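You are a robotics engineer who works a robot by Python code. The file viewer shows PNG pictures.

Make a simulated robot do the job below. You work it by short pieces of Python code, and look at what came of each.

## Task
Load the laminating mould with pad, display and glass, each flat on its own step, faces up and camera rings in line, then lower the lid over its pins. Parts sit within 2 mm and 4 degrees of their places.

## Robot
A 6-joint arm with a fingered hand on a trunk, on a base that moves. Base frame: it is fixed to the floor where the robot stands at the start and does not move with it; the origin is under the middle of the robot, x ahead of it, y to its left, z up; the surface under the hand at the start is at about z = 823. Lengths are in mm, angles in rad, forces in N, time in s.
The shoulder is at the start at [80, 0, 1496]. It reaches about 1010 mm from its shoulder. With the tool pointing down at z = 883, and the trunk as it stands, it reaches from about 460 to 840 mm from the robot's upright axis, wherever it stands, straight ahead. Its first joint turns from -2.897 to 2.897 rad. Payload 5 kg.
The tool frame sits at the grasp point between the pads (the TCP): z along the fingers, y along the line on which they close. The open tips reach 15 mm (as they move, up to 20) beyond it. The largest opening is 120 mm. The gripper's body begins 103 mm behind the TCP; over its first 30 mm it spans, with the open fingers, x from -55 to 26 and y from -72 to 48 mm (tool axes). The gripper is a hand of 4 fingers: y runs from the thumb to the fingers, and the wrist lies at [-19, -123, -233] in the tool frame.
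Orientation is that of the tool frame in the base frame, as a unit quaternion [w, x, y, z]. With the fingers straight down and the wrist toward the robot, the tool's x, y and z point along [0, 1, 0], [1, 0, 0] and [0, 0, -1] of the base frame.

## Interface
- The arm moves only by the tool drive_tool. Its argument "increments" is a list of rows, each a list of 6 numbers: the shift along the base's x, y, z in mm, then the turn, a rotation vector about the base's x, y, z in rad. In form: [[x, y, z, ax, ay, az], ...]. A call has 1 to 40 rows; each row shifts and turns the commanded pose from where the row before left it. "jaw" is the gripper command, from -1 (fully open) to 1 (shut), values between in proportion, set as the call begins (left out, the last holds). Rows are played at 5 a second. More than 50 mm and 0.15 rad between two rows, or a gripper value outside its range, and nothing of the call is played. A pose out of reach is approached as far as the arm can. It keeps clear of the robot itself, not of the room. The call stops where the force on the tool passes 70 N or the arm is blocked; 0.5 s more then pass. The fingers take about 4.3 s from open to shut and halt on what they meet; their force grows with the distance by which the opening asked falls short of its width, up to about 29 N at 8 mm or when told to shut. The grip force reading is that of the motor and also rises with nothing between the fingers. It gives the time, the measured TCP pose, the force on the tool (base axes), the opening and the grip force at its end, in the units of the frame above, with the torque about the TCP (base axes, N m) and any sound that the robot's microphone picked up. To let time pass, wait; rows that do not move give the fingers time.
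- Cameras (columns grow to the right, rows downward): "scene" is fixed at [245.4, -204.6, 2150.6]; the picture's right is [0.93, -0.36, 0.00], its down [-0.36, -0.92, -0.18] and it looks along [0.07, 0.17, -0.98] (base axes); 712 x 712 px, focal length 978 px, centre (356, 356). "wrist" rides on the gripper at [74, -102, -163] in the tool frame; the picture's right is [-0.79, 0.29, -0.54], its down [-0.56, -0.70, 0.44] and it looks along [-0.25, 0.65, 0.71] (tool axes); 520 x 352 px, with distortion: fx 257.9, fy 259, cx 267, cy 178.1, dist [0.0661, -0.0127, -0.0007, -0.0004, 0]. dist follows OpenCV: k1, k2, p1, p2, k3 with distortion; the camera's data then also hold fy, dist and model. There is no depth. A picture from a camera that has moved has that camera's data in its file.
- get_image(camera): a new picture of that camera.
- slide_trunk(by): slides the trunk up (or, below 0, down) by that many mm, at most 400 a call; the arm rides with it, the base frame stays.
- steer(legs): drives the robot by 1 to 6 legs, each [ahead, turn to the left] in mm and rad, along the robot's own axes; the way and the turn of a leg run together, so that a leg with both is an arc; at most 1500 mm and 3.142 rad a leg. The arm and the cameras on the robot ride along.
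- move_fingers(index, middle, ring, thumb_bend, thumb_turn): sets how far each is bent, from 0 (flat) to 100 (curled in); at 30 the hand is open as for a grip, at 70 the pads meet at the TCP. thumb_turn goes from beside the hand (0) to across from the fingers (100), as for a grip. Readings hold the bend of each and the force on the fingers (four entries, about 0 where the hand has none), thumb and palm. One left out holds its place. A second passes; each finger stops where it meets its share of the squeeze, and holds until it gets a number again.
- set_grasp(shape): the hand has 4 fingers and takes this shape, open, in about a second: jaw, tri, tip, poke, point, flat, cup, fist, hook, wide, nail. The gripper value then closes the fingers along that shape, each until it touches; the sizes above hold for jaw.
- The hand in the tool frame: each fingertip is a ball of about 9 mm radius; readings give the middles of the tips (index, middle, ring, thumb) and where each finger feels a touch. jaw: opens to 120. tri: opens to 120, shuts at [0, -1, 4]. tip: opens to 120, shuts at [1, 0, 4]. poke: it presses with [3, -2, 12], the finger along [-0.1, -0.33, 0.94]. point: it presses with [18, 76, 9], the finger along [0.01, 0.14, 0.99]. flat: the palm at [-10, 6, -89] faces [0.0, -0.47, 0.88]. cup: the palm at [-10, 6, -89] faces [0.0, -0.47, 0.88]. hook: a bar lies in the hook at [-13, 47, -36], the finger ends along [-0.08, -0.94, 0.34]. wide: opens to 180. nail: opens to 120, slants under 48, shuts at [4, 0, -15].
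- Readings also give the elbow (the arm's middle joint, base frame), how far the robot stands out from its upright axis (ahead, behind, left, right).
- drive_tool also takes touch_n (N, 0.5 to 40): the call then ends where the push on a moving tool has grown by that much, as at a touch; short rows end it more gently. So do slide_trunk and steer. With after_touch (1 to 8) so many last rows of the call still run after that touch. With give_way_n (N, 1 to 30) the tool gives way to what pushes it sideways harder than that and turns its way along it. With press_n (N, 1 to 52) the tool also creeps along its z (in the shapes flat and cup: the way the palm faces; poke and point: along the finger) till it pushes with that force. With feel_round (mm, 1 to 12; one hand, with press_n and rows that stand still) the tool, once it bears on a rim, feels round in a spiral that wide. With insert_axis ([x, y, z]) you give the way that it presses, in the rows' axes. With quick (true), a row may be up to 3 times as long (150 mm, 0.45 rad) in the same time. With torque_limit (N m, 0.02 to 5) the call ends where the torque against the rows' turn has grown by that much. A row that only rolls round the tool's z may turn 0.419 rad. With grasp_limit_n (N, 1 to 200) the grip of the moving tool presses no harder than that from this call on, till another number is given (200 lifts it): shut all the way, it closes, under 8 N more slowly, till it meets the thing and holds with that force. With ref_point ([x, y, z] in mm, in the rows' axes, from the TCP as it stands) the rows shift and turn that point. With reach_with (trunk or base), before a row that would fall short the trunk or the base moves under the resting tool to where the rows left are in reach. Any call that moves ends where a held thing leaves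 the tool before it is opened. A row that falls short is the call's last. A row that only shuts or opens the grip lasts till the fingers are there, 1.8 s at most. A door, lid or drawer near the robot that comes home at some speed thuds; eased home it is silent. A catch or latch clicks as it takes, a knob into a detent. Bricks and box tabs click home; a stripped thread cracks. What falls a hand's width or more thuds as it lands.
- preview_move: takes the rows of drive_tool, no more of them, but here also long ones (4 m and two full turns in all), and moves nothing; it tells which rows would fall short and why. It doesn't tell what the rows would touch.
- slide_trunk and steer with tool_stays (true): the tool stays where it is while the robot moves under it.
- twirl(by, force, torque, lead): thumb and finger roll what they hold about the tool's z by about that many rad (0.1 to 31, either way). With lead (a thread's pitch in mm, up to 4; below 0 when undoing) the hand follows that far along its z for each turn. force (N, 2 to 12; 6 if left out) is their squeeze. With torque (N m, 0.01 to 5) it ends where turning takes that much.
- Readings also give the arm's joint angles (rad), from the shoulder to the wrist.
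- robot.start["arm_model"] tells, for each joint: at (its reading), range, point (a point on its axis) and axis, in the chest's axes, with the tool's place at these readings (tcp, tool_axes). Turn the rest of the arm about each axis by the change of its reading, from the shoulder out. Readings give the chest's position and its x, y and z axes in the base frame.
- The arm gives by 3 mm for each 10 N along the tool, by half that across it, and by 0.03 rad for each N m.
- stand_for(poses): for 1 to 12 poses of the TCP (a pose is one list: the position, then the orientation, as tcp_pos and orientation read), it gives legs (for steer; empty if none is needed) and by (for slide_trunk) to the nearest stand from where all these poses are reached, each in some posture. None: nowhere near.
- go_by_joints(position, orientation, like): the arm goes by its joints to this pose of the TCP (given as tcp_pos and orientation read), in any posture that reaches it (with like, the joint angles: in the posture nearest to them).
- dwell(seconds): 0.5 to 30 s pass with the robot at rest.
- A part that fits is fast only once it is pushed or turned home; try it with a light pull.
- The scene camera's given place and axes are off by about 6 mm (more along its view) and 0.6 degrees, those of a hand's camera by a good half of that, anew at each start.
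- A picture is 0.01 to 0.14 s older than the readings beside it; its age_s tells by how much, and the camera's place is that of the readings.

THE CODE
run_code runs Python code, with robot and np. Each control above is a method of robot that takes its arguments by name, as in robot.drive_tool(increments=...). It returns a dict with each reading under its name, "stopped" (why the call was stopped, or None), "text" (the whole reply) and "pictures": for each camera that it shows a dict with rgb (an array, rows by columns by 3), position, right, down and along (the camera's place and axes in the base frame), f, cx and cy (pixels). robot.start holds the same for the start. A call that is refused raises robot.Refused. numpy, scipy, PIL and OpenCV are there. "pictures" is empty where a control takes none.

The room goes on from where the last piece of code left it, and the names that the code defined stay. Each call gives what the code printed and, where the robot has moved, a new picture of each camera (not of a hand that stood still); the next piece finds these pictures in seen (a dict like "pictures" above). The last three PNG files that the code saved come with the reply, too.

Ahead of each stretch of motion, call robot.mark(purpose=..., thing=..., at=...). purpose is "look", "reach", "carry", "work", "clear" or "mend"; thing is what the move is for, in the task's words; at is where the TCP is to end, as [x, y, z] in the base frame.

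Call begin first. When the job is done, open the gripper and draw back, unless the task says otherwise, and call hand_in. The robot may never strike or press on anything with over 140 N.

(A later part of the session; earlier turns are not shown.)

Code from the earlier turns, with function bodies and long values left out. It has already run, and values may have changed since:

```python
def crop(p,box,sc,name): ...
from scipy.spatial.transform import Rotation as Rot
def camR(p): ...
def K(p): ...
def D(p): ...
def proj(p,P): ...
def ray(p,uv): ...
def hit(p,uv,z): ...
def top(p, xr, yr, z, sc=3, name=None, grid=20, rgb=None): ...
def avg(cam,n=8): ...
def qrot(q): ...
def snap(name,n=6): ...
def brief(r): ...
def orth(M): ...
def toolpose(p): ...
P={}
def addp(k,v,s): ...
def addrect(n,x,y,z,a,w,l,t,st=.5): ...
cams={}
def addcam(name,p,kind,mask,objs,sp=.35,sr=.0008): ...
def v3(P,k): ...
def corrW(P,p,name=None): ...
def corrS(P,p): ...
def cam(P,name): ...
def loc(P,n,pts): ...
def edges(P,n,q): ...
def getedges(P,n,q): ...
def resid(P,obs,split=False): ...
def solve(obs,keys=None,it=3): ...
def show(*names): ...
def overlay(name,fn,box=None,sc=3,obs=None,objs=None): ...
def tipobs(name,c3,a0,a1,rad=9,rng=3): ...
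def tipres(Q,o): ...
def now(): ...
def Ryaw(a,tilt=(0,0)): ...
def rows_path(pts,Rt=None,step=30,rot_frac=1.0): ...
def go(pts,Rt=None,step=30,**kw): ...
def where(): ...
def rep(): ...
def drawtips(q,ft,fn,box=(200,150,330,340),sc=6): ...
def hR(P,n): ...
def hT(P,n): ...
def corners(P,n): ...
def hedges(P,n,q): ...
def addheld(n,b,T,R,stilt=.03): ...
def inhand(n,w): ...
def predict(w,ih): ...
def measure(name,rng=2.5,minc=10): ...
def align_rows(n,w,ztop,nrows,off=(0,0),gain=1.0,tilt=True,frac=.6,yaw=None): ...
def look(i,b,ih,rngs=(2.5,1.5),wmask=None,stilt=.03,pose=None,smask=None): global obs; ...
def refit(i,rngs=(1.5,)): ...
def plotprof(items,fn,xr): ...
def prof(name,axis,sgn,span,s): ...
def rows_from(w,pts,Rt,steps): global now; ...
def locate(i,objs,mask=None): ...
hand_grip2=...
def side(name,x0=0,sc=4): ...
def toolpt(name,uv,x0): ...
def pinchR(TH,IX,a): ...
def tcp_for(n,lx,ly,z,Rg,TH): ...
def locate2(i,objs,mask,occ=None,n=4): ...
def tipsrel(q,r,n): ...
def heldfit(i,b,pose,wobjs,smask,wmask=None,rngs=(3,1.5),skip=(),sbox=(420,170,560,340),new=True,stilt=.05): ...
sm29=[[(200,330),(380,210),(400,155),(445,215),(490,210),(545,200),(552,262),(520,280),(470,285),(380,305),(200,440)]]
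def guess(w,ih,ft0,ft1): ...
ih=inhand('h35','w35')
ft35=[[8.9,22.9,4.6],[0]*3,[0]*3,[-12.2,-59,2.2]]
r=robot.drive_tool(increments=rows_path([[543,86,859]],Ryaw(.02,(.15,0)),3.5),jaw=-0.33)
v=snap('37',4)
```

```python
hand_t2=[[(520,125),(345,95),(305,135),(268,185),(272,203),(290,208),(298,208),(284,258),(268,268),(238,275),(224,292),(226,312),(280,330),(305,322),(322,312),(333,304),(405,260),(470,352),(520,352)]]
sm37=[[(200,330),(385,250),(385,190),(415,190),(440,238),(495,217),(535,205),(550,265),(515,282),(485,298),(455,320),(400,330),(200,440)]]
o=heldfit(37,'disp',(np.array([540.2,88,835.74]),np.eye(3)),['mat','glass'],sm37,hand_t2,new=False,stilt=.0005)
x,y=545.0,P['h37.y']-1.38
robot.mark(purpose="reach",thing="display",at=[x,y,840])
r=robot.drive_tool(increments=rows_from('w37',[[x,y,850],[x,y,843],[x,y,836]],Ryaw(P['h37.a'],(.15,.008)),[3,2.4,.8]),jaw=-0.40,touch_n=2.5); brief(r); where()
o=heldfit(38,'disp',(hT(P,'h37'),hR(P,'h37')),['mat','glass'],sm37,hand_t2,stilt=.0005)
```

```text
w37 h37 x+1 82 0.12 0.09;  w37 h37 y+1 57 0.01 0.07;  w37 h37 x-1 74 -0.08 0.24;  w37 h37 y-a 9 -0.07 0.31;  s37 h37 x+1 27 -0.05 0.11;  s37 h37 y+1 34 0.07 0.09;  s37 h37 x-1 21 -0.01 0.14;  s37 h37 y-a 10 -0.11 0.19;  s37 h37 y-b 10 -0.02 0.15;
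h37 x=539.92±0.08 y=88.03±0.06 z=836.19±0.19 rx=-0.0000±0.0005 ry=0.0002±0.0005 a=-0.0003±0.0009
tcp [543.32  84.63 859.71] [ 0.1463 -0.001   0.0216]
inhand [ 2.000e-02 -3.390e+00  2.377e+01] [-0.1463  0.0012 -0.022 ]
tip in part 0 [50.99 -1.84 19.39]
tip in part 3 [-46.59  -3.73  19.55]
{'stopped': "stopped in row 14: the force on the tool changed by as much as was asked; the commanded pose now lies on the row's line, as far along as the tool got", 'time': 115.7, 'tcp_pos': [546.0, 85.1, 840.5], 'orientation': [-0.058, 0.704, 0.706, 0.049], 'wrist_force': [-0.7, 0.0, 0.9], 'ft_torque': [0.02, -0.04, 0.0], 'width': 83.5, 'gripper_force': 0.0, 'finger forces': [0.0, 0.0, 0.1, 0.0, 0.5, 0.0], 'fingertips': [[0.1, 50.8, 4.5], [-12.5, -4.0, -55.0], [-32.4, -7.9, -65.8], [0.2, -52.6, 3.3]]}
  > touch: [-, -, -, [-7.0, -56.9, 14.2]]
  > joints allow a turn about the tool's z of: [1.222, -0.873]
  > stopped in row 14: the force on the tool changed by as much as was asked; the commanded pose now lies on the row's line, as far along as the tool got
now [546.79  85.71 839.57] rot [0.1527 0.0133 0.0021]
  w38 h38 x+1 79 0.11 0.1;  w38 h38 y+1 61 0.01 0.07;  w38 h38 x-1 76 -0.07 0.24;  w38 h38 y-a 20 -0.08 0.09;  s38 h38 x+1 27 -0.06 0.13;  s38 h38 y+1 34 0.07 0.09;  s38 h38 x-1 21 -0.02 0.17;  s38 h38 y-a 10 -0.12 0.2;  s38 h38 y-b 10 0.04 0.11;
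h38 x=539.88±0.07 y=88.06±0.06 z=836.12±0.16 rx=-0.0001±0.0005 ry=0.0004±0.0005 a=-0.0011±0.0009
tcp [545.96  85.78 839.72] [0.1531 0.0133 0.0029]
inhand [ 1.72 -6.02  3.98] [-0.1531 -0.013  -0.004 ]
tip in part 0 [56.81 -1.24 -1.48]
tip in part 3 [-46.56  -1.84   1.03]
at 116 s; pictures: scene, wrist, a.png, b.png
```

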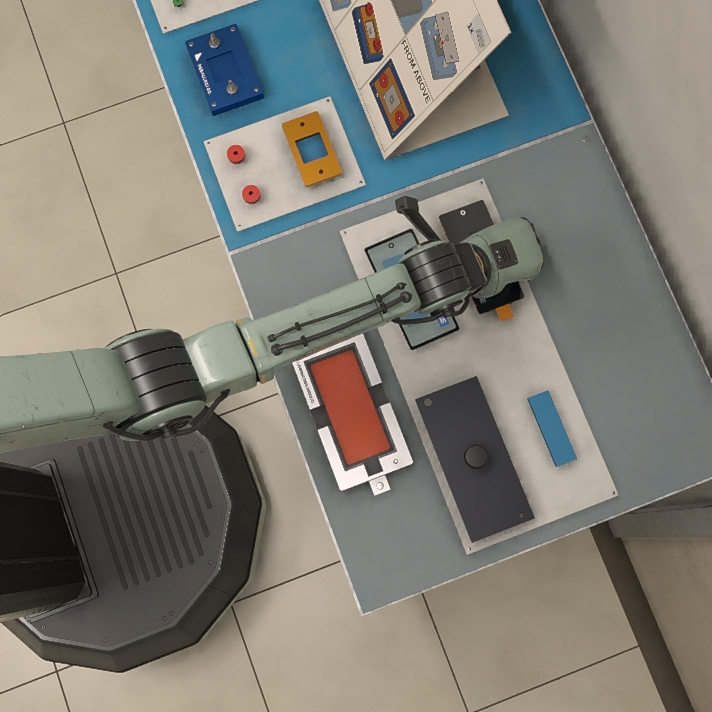

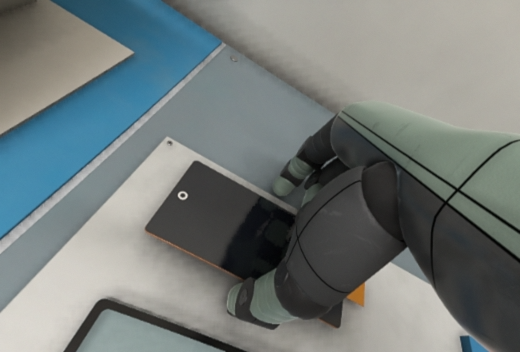

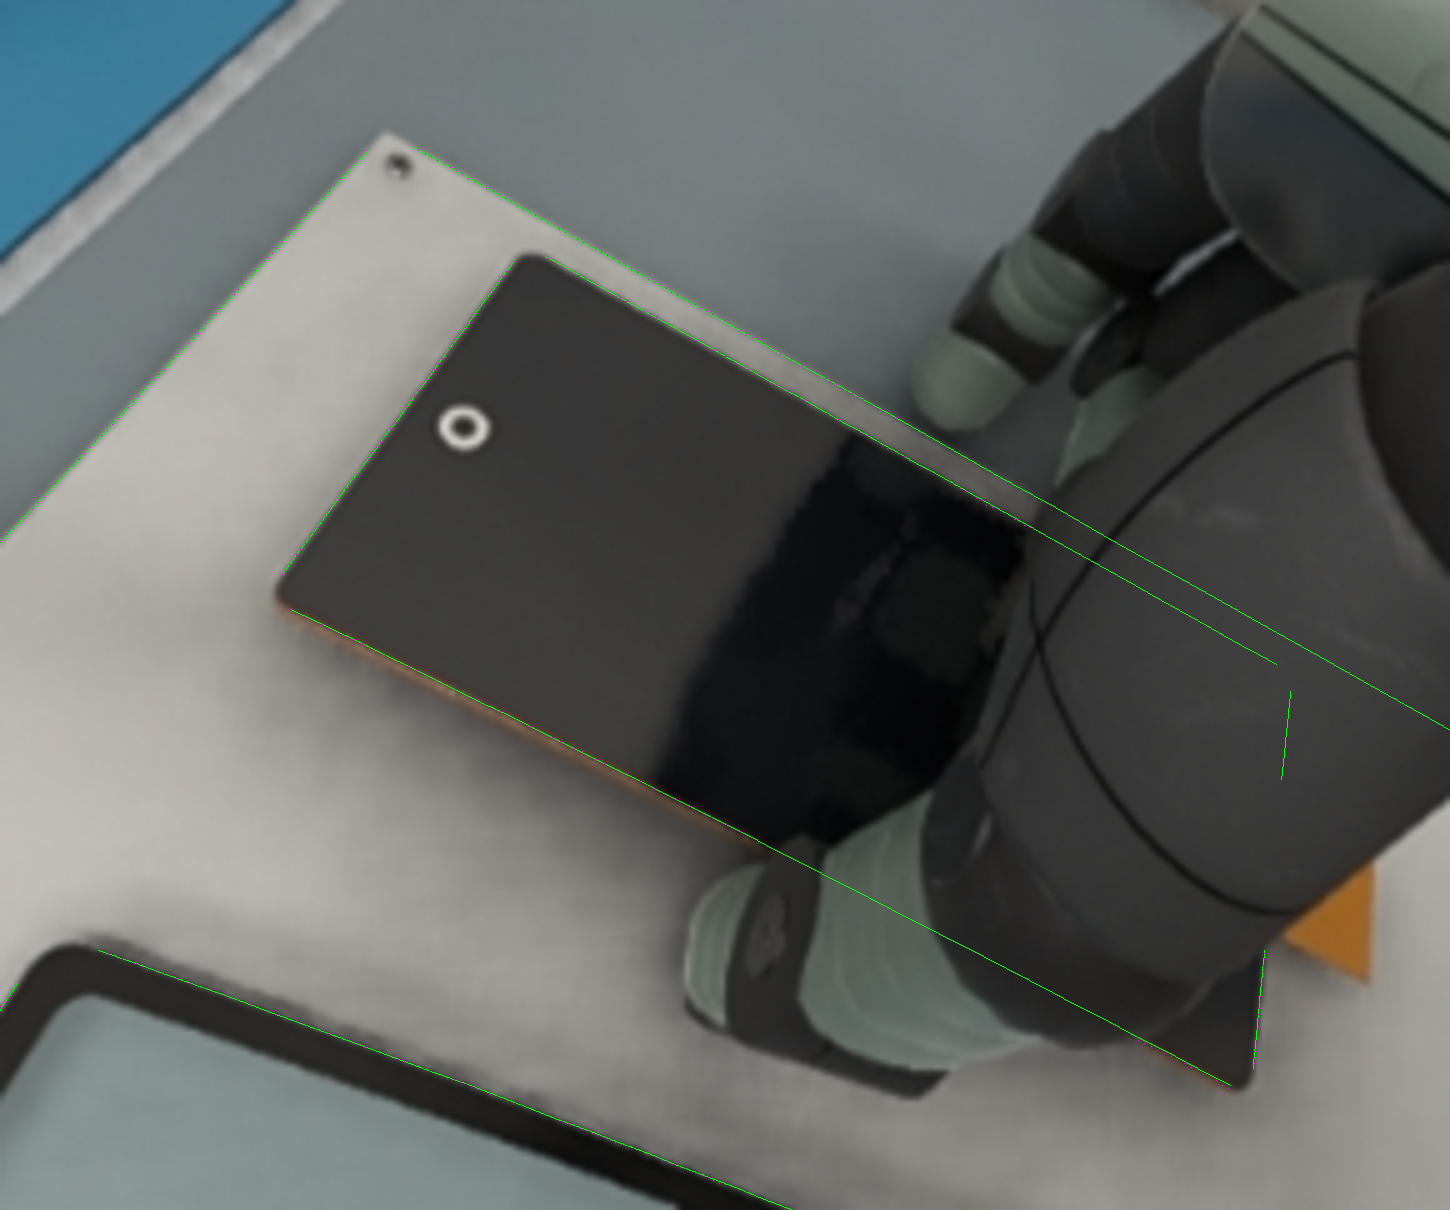

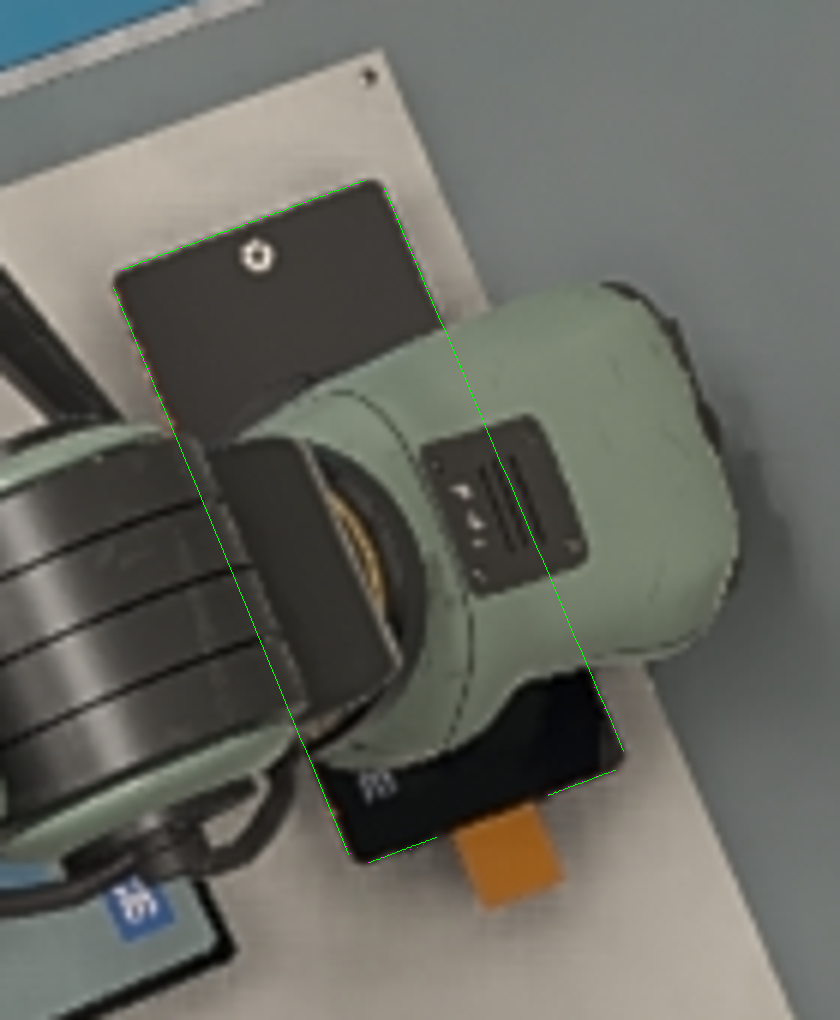

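```python
robot.mark(purpose="mend",thing="display",at=[552,87,839])
rows=rows_from('w38',[[553.8,87.05,839.3]],Ryaw(P['h38.a'],(.06,.016)),[1.6])
r=robot.drive_tool(increments=rows); brief(r); where()
sm39=[[(200,330),(385,240),(385,175),(415,175),(445,228),(495,210),(540,200),(556,262),(520,280),(485,292),(455,305),(400,325),(200,440)]]
o=heldfit(39,'disp',(hT(P,'h38')+[5.7,0,0],hR(P,'h38')),['mat','glass'],sm39,hand_t2,rngs=(4,3,1.5))
```

```text
{'stopped': None, 'time': 117.1, 'tcp_pos': [553.4, 89.6, 839.6], 'orientation': [-0.026, 0.71, 0.704, 0.017], 'wrist_force': [0.3, 0.8, 0.2], 'ft_torque': [-0.04, -0.02, -0.04], 'width': 83.9, 'gripper_force': 0.1, 'finger forces': [0.0, 0.0, 0.1, 0.0, 0.4, 0.0], 'fingertips': [[0.1, 50.8, 4.5], [-12.5, -4.0, -55.0], [-32.4, -7.9, -65.8], [0.0, -53.0, 2.3]]}
  > touch: [-, -, -, [-6.2, -54.2, 11.1]]
  > joints allow a turn about the tool's z of: [1.047, -0.873]
now [553.15  88.45 839.74] rot [ 0.0603  0.0118 -0.0072]
  w39 h39 x+1 82 -0.0 0.2;  w39 h39 y+1 62 0.1 0.07;  w39 h39 x-1 81 0.03 0.23;  w39 h39 y-a 20 -0.08 0.12;  s39 h39 x+1 21 -0.06 0.18;  s39 h39 y+1 34 -0.03 0.11;  s39 h39 x-1 20 -0.16 0.45;  s39 h39 y-a 10 -0.12 0.14;  s39 h39 y-b 10 -0.02 0.22;
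h39 x=545.47±0.08 y=87.83±0.06 z=836.53±0.18 rx=0.0060±0.0026 ry=0.0135±0.0028 a=-0.0111±0.0012
tcp [553.51  88.17 839.52] [ 0.0613  0.0125 -0.0072]
inhand [-0.58 -8.    3.06] [-0.0553  0.0008 -0.0043]
tip in part 0 [58.8   1.01 -1.35]
tip in part 3 [-45.     0.34   0.75]
at 117 s; pictures: scene, wrist, a.png, b.png
```

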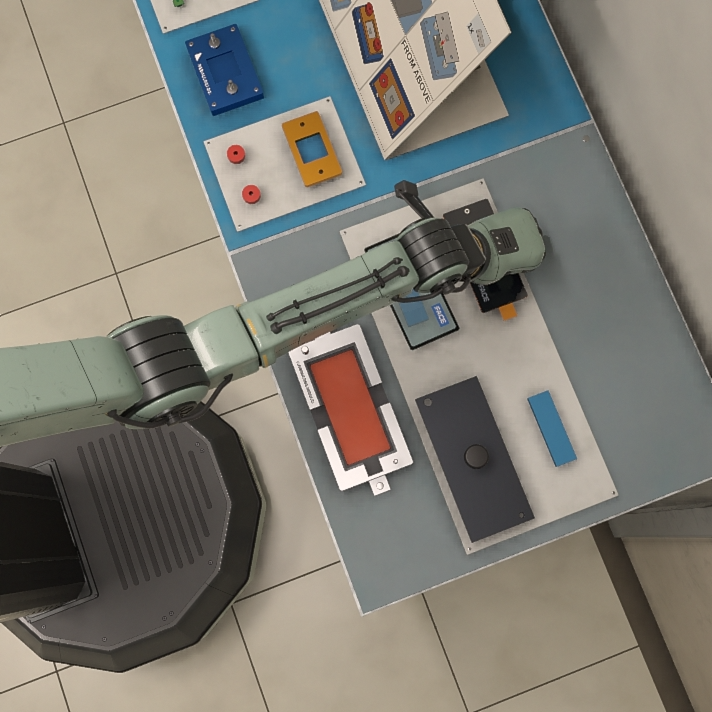

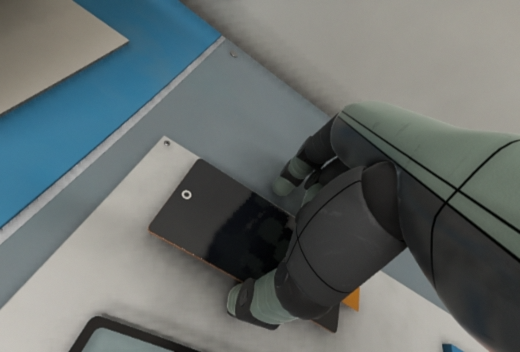

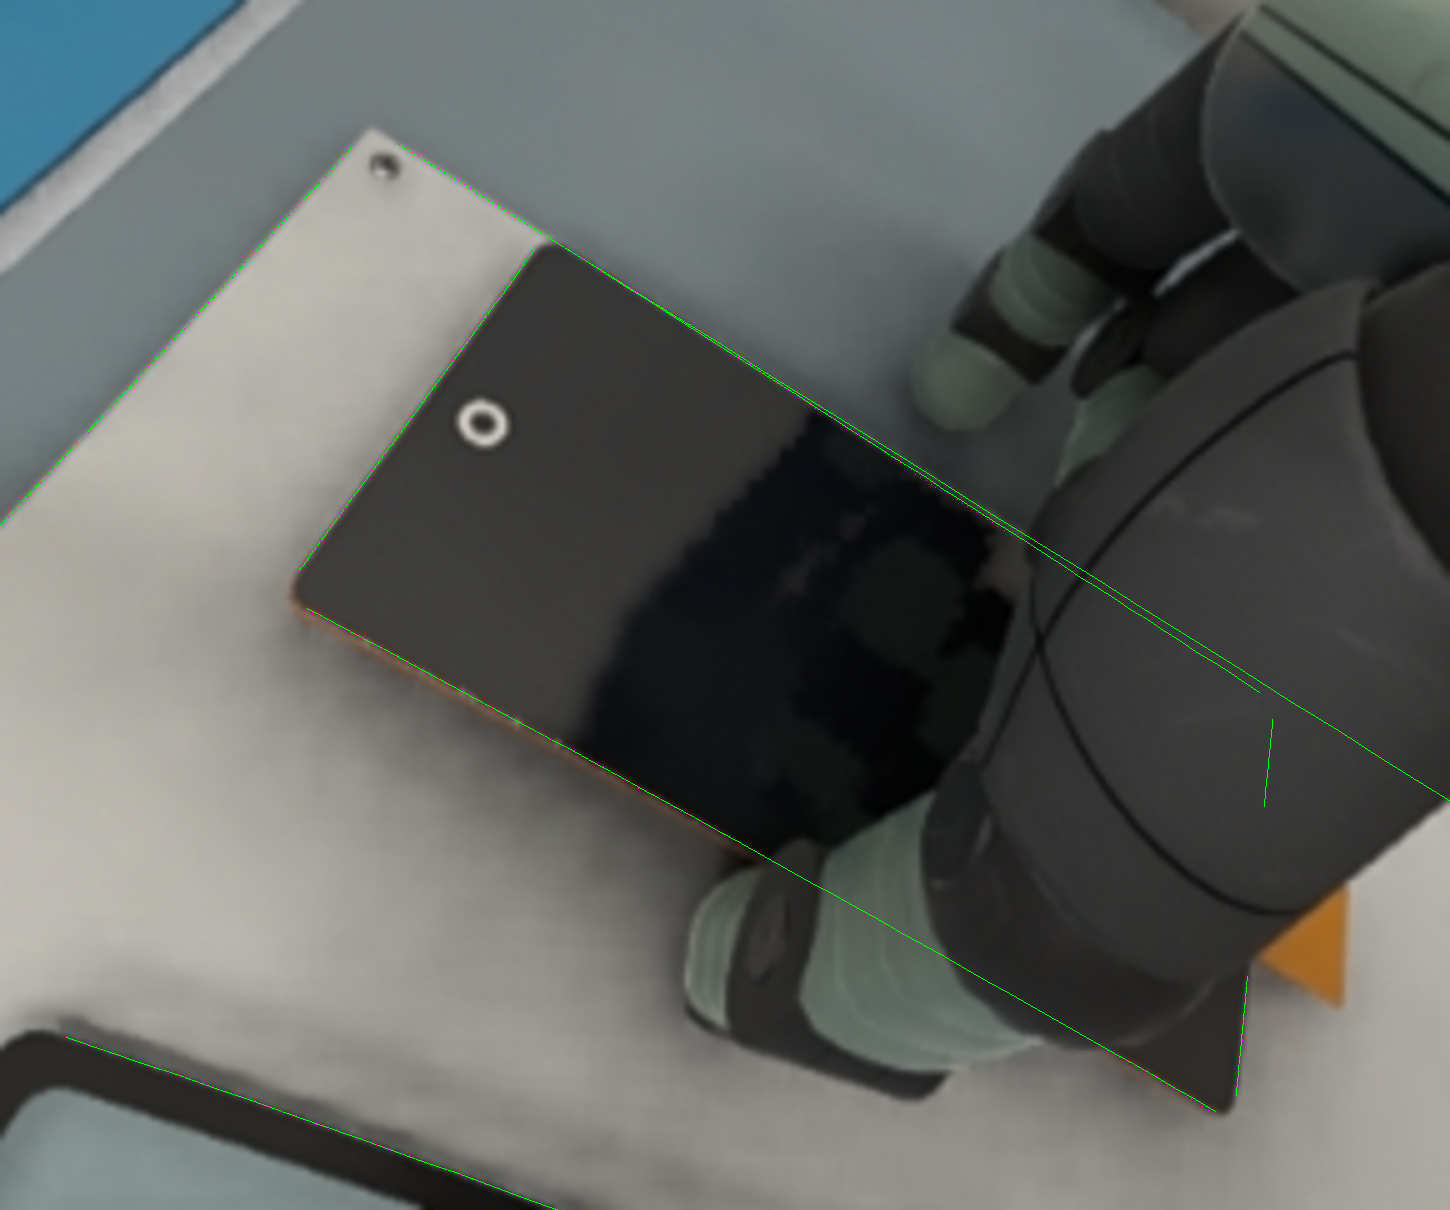

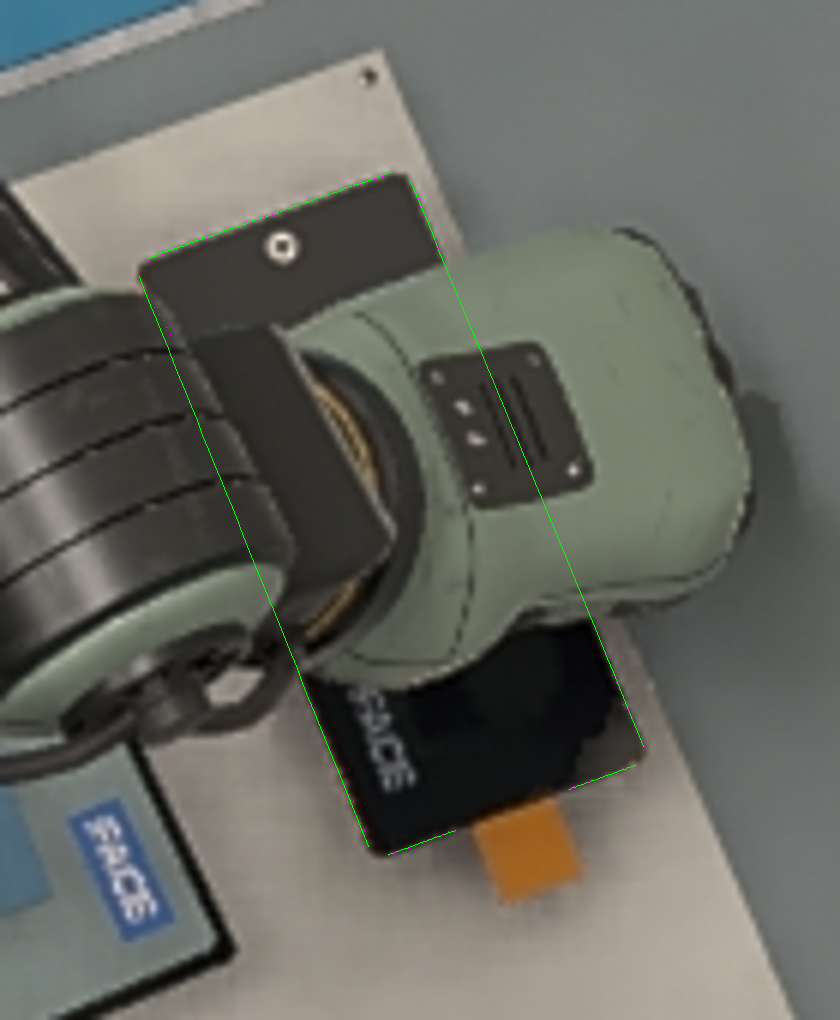

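```python
r=robot.drive_tool(increments=[[-1.0,-1.4,0,0,0,-.004]])
r=robot.drive_tool(increments=[[-.3,0,0,0,0,0]]*2+[[0]*6]*4,jaw=-0.03,grasp_limit_n=2.5); brief(r); where()
o=heldfit(40,'disp',(np.array([551.8,87.8,836.2]),Rot.from_rotvec([0,.02,-.01]).as_matrix()),['mat','glass'],sm39,hand_grip2,rngs=(4,3,1.5))
```

```text
{'stopped': None, 'time': 119.6, 'tcp_pos': [551.8, 87.7, 838.6], 'orientation': [-0.026, 0.71, 0.704, 0.016], 'wrist_force': [-0.3, 0.4, 2.5], 'ft_torque': [-0.01, 0.11, 0.03], 'width': 65.1, 'gripper_force': 2.2, 'finger forces': [2.1, 0.0, 0.0, 0.1, 4.5, 0.0], 'fingertips': [[-0.3, 40.9, 5.0], [-12.4, -3.7, -61.4], [-32.6, -8.1, -70.8], [0.4, -44.5, 2.4]]}
  > mean force: [-0.21, 0.28, 2.53]
  > touch: [[0.0, 33.7, 3.7], -, -, [-3.3, -41.8, 9.1]]
  > joints allow a turn about the tool's z of: [1.047, -0.873]
now [552.73  86.99 841.1 ] rot [ 0.0599  0.0145 -0.0082]
  w40 h40 x+1 57 0.0 0.1;  w40 h40 y+1 59 0.01 0.08;  w40 h40 x-1 68 -0.0 0.3;  w40 h40 y-a 13 0.01 0.18;  s40 h40 x+1 23 -0.08 0.21;  s40 h40 y+1 34 -0.02 0.09;  s40 h40 x-1 21 -0.03 0.2;  s40 h40 y-a 10 -0.02 0.12;  s40 h40 y-b 10 -0.07 0.24;
h40 x=551.30±0.09 y=87.86±0.06 z=836.44±0.18 rx=0.0004±0.0026 ry=0.0085±0.0029 a=-0.0090±0.0012
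tcp [551.89  87.2  839.96] [ 0.0607  0.0154 -0.008 ]
inhand [ 0.45 -0.54  3.55] [-0.0603 -0.0072 -0.0012]
tip in part 0 [41.43 -0.6  -1.78]
tip in part 3 [-43.95  -0.18   1.46]
at 120 s; pictures: scene, wrist, a.png, b.png
```

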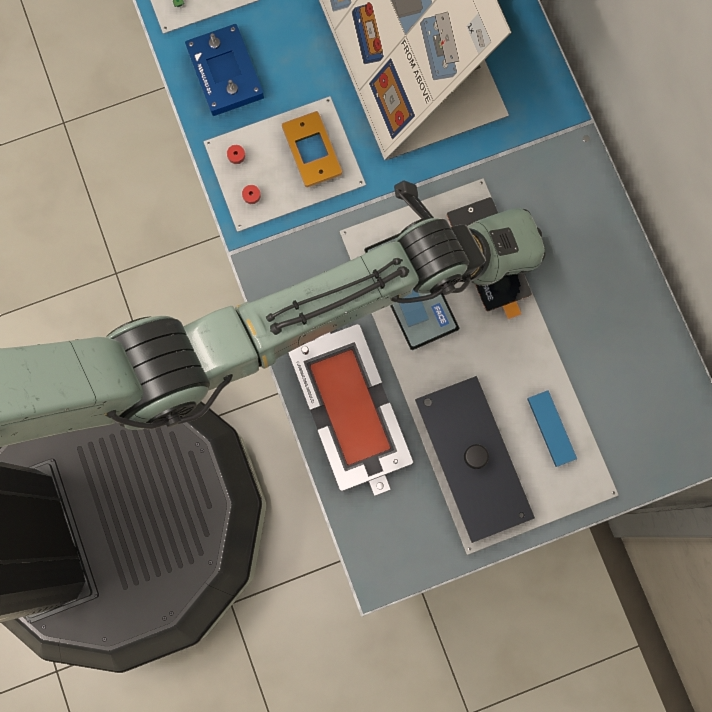

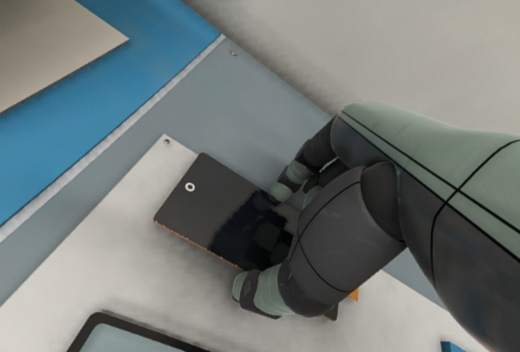

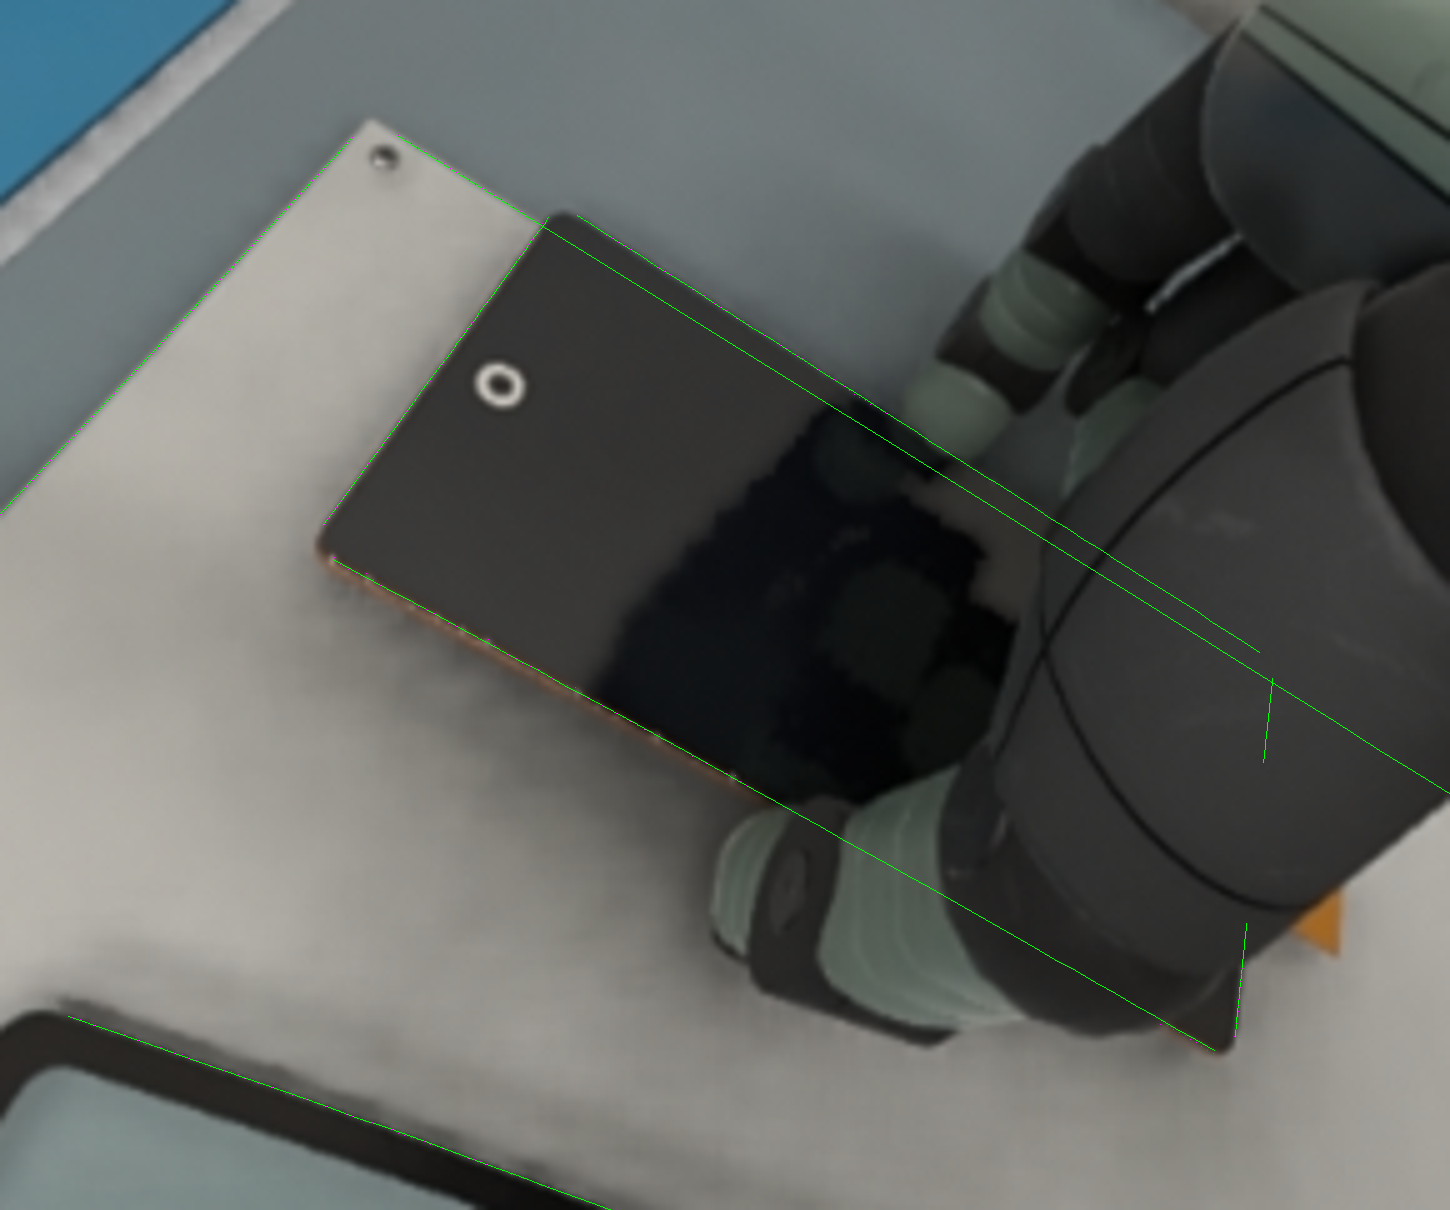

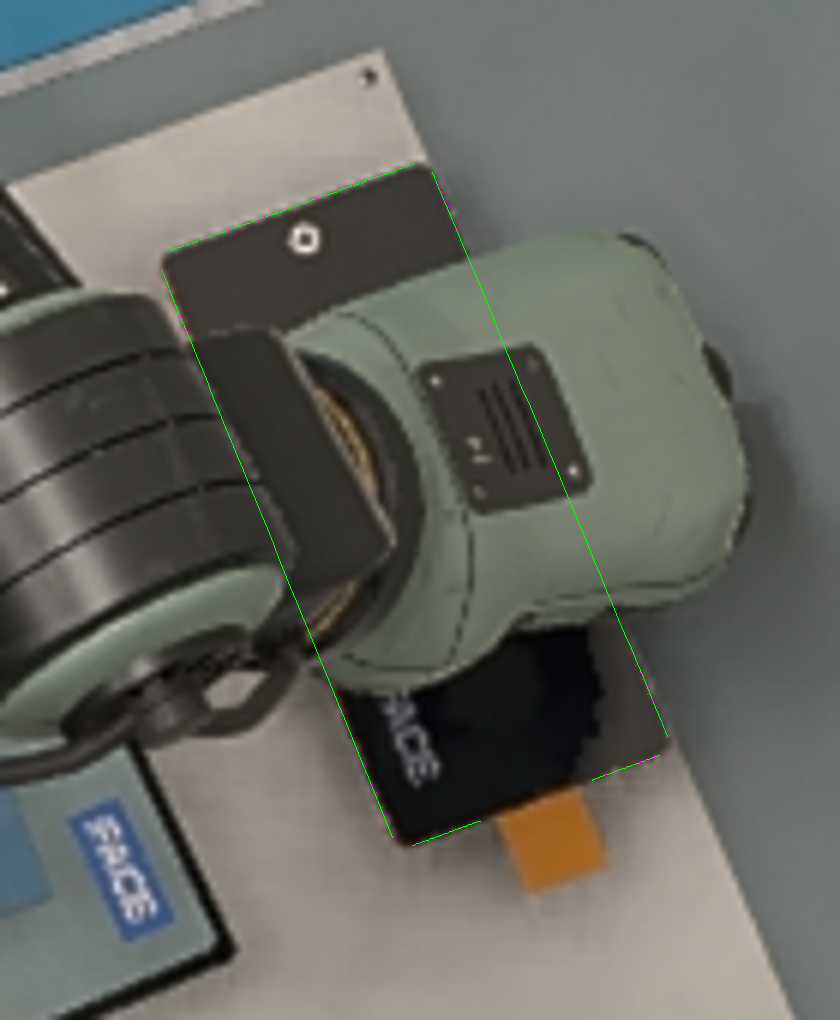

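```python
robot.mark(purpose="carry",thing="display",at=[294,-43,843])
r=robot.drive_tool(increments=[[0,0,.6,0,0,0]]*3+[[-2,0,.5,0,0,0]]*4); brief(r); where()
ih=inhand('h40','w40')
o=heldfit(41,'disp',lambda w:predict(w,ih),['mat','glass'],sm39,hand_grip2,rngs=(4,3,1.5))
```

```text
{'stopped': None, 'time': 121.3, 'tcp_pos': [543.9, 86.8, 843.8], 'orientation': [-0.025, 0.71, 0.704, 0.018], 'wrist_force': [0.5, -0.2, 0.0], 'ft_torque': [-0.01, 0.0, 0.0], 'width': 65.0, 'gripper_force': 2.5, 'finger forces': [2.5, 0.0, 0.0, 0.1, 2.5, 0.1], 'fingertips': [[-0.3, 40.9, 5.0], [-12.4, -3.7, -61.4], [-32.1, -7.7, -71.0], [0.4, -44.5, 2.4]]}
  > touch: [[0.2, 34.7, 4.5], -, -, [0.5, -35.1, 4.4]]
  > joints allow a turn about the tool's z of: [1.047, -0.873]
now [542.1   86.54 844.01] rot [ 0.0591  0.0128 -0.0084]
  w41 h41 x+1 57 0.0 0.09;  w41 h41 y+1 59 0.01 0.07;  w41 h41 x-1 68 0.05 0.27;  w41 h41 y-a 11 -0.02 0.08;  s41 h41 x+1 23 -0.17 0.1;  s41 h41 y+1 34 0.08 0.11;  s41 h41 x-1 23 -0.03 0.29;  s41 h41 y-a 10 -0.07 0.23;  s41 h41 y-b 10 -0.12 0.24;
h41 x=543.40±0.09 y=87.98±0.06 z=839.30±0.18 rx=0.0403±0.0027 ry=0.0066±0.0028 a=-0.0148±0.0013
tcp [543.78  87.03 843.36] [ 0.0602  0.0136 -0.0077]
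inhand [ 0.7  -0.33  4.11] [-0.0199 -0.007  -0.007 ]
tip in part 0 [41.23 -0.69 -1.19]
tip in part 3 [-44.15  -0.65   2.01]
at 121 s; pictures: scene, wrist, a.png, b.png
```

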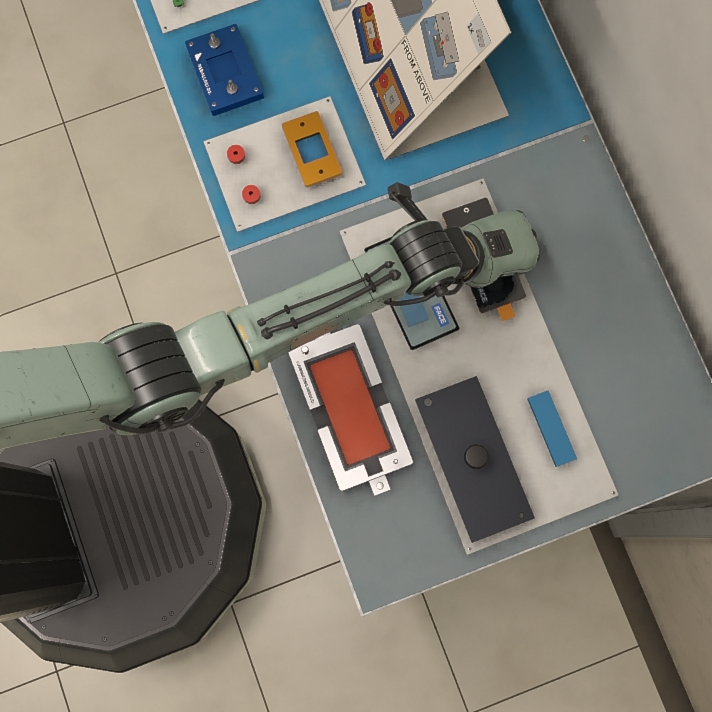

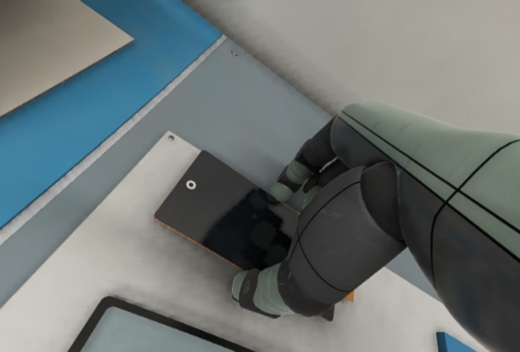

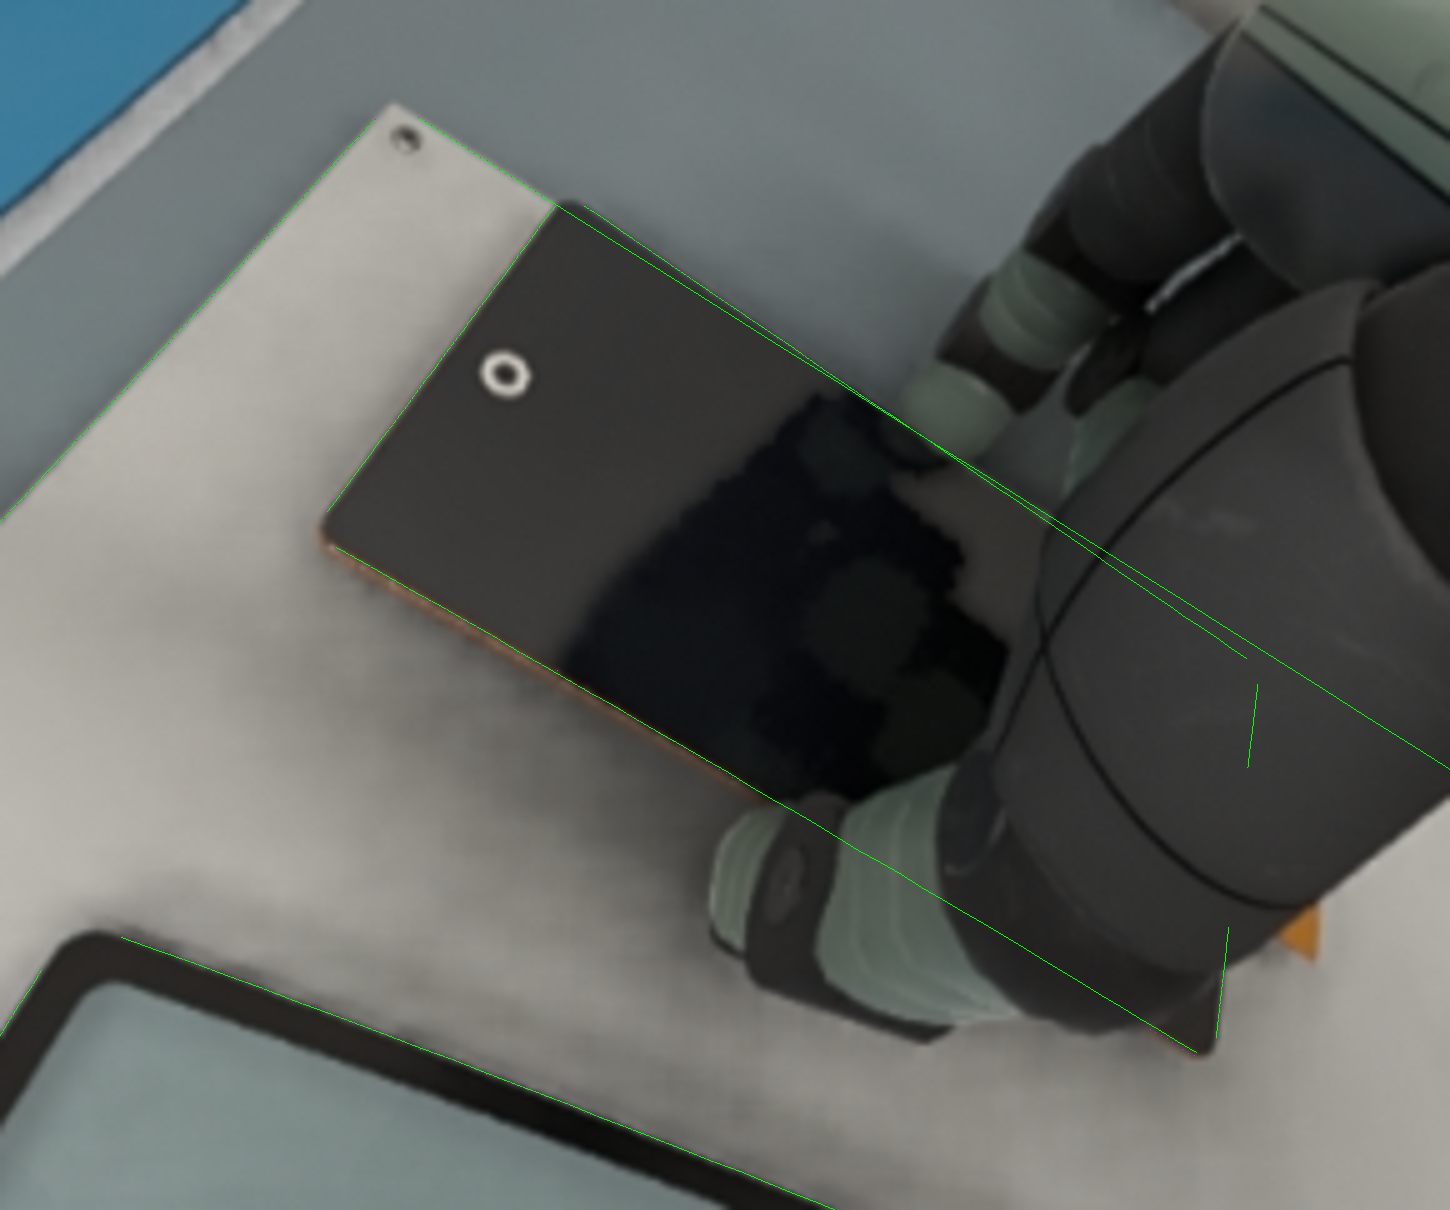

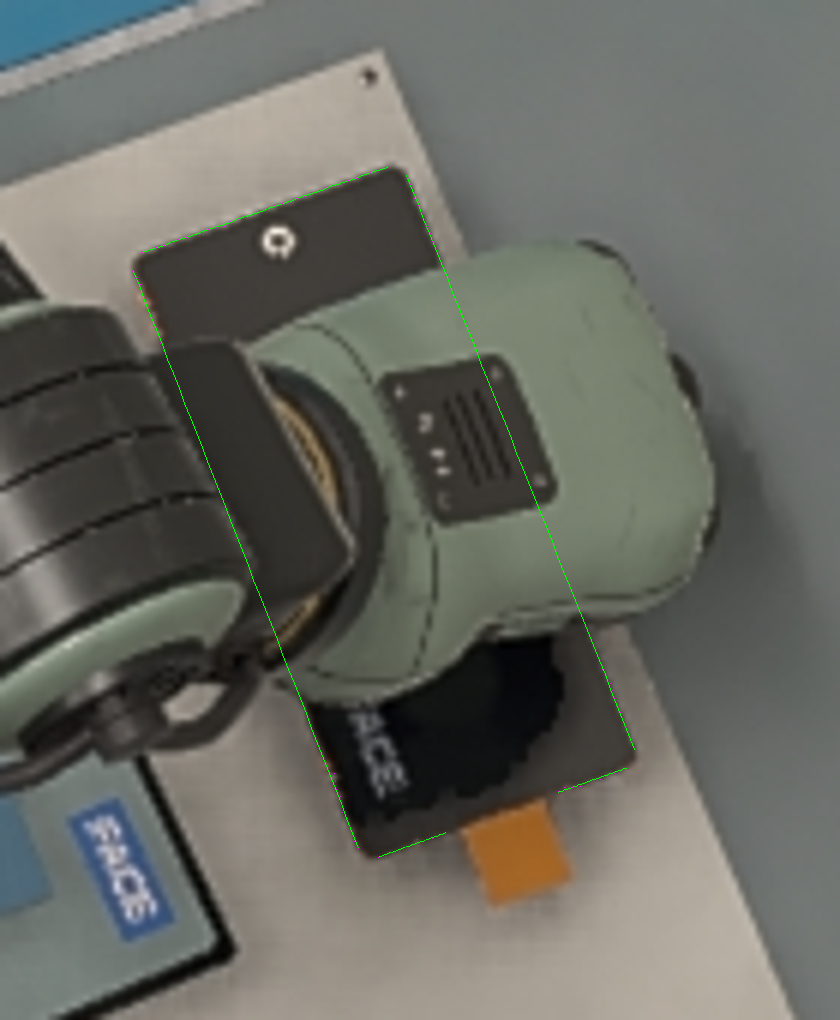

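```python
r=robot.drive_tool(increments=[[-.3,0,.25,-.0035,0,0]]*12); brief(r); where()
ih=inhand('h41','w41')
sm42=[[(200,330),(375,235),(375,170),(410,170),(435,218),(485,207),(530,200),(545,262),(510,282),(470,292),(440,298),(390,315),(200,440)]]
o=heldfit(42,'disp',lambda w:predict(w,ih),['mat','glass'],sm42,hand_grip2,rngs=(4,3,1.5))
def ringuv(name,n):
    q=cam(P,name); c=proj(q,hT(P,n)+hR(P,n)@[0,68.3,0]); g=q['f32'].mean(-1); rad=8 if cams[name]['kind']=='W' else 4.3
    Y,X=np.mgrid[:g.shape[0],:g.shape[1]]
    for _ in range(4):
        m=(X-c[0])**2+(Y-c[1])**2<rad**2; w=np.clip(g[m]-np.percentile(g[m],30)-8,0,None); c=np.array([(w*X[m]).sum(),(w*Y[m]).sum()])/w.sum()
    return c
for i in('40','41','42'):
    q=cam(P,'w'+i); n='h'+i; print(i,ringuv('w'+i,n).round(2),proj(q,hT(P,n)+np.array([[-34.27,0,0],[34.27,0,0]])@hR(P,n).T).round(2).tolist())
```

```text
{'stopped': None, 'time': 124.2, 'tcp_pos': [539.9, 86.4, 845.4], 'orientation': [-0.009, 0.71, 0.704, 0.0], 'wrist_force': [-0.1, 0.0, -0.3], 'ft_torque': [-0.04, 0.02, 0.0], 'width': 65.0, 'gripper_force': 2.4, 'finger forces': [2.4, 0.0, 0.0, 0.0, 2.4, 0.0], 'fingertips': [[-0.3, 40.9, 5.0], [-12.4, -3.7, -61.4], [-32.1, -7.7, -71.0], [0.4, -44.5, 2.4]]}
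  > touch: [[-0.6, 33.0, 4.4], -, -, [0.4, -34.8, 3.6]]
  > joints allow a turn about the tool's z of: [1.047, -1.047]
now [538.97  87.05 846.17] rot [ 0.0145  0.0106 -0.0081]
  w42 h42 x+1 60 0.0 0.1;  w42 h42 y+1 59 0.0 0.07;  w42 h42 x-1 68 0.07 0.36;  w42 h42 y-a 11 -0.0 0.04;  s42 h42 x+1 20 -0.17 0.19;  s42 h42 y+1 34 0.07 0.1;  s42 h42 x-1 17 0.07 0.27;  s42 h42 y-a 10 -0.02 0.1;  s42 h42 y-b 10 -0.17 0.19;
h42 x=540.06±0.09 y=87.18±0.05 z=841.89±0.18 rx=-0.0100±0.0025 ry=0.0113±0.0027 a=-0.0142±0.0013
tcp [540.46  86.39 846.12] [ 0.0143  0.0111 -0.0079]
inhand [ 0.73 -0.36  4.25] [-0.0244  0.0001 -0.0065]
tip in part 0 [41.27 -0.74 -0.77]
tip in part 3 [-44.14  -0.66   1.83]
40 [189.5  186.54] [[251.42, 273.75], [277.68, 199.11]]
41 [190.59 184.34] [[250.6, 273.3], [277.34, 199.15]]
42 [190.37 184.52] [[250.65, 273.3], [277.04, 199.31]]
at 124 s; pictures: scene, wrist, a.png, b.png
```

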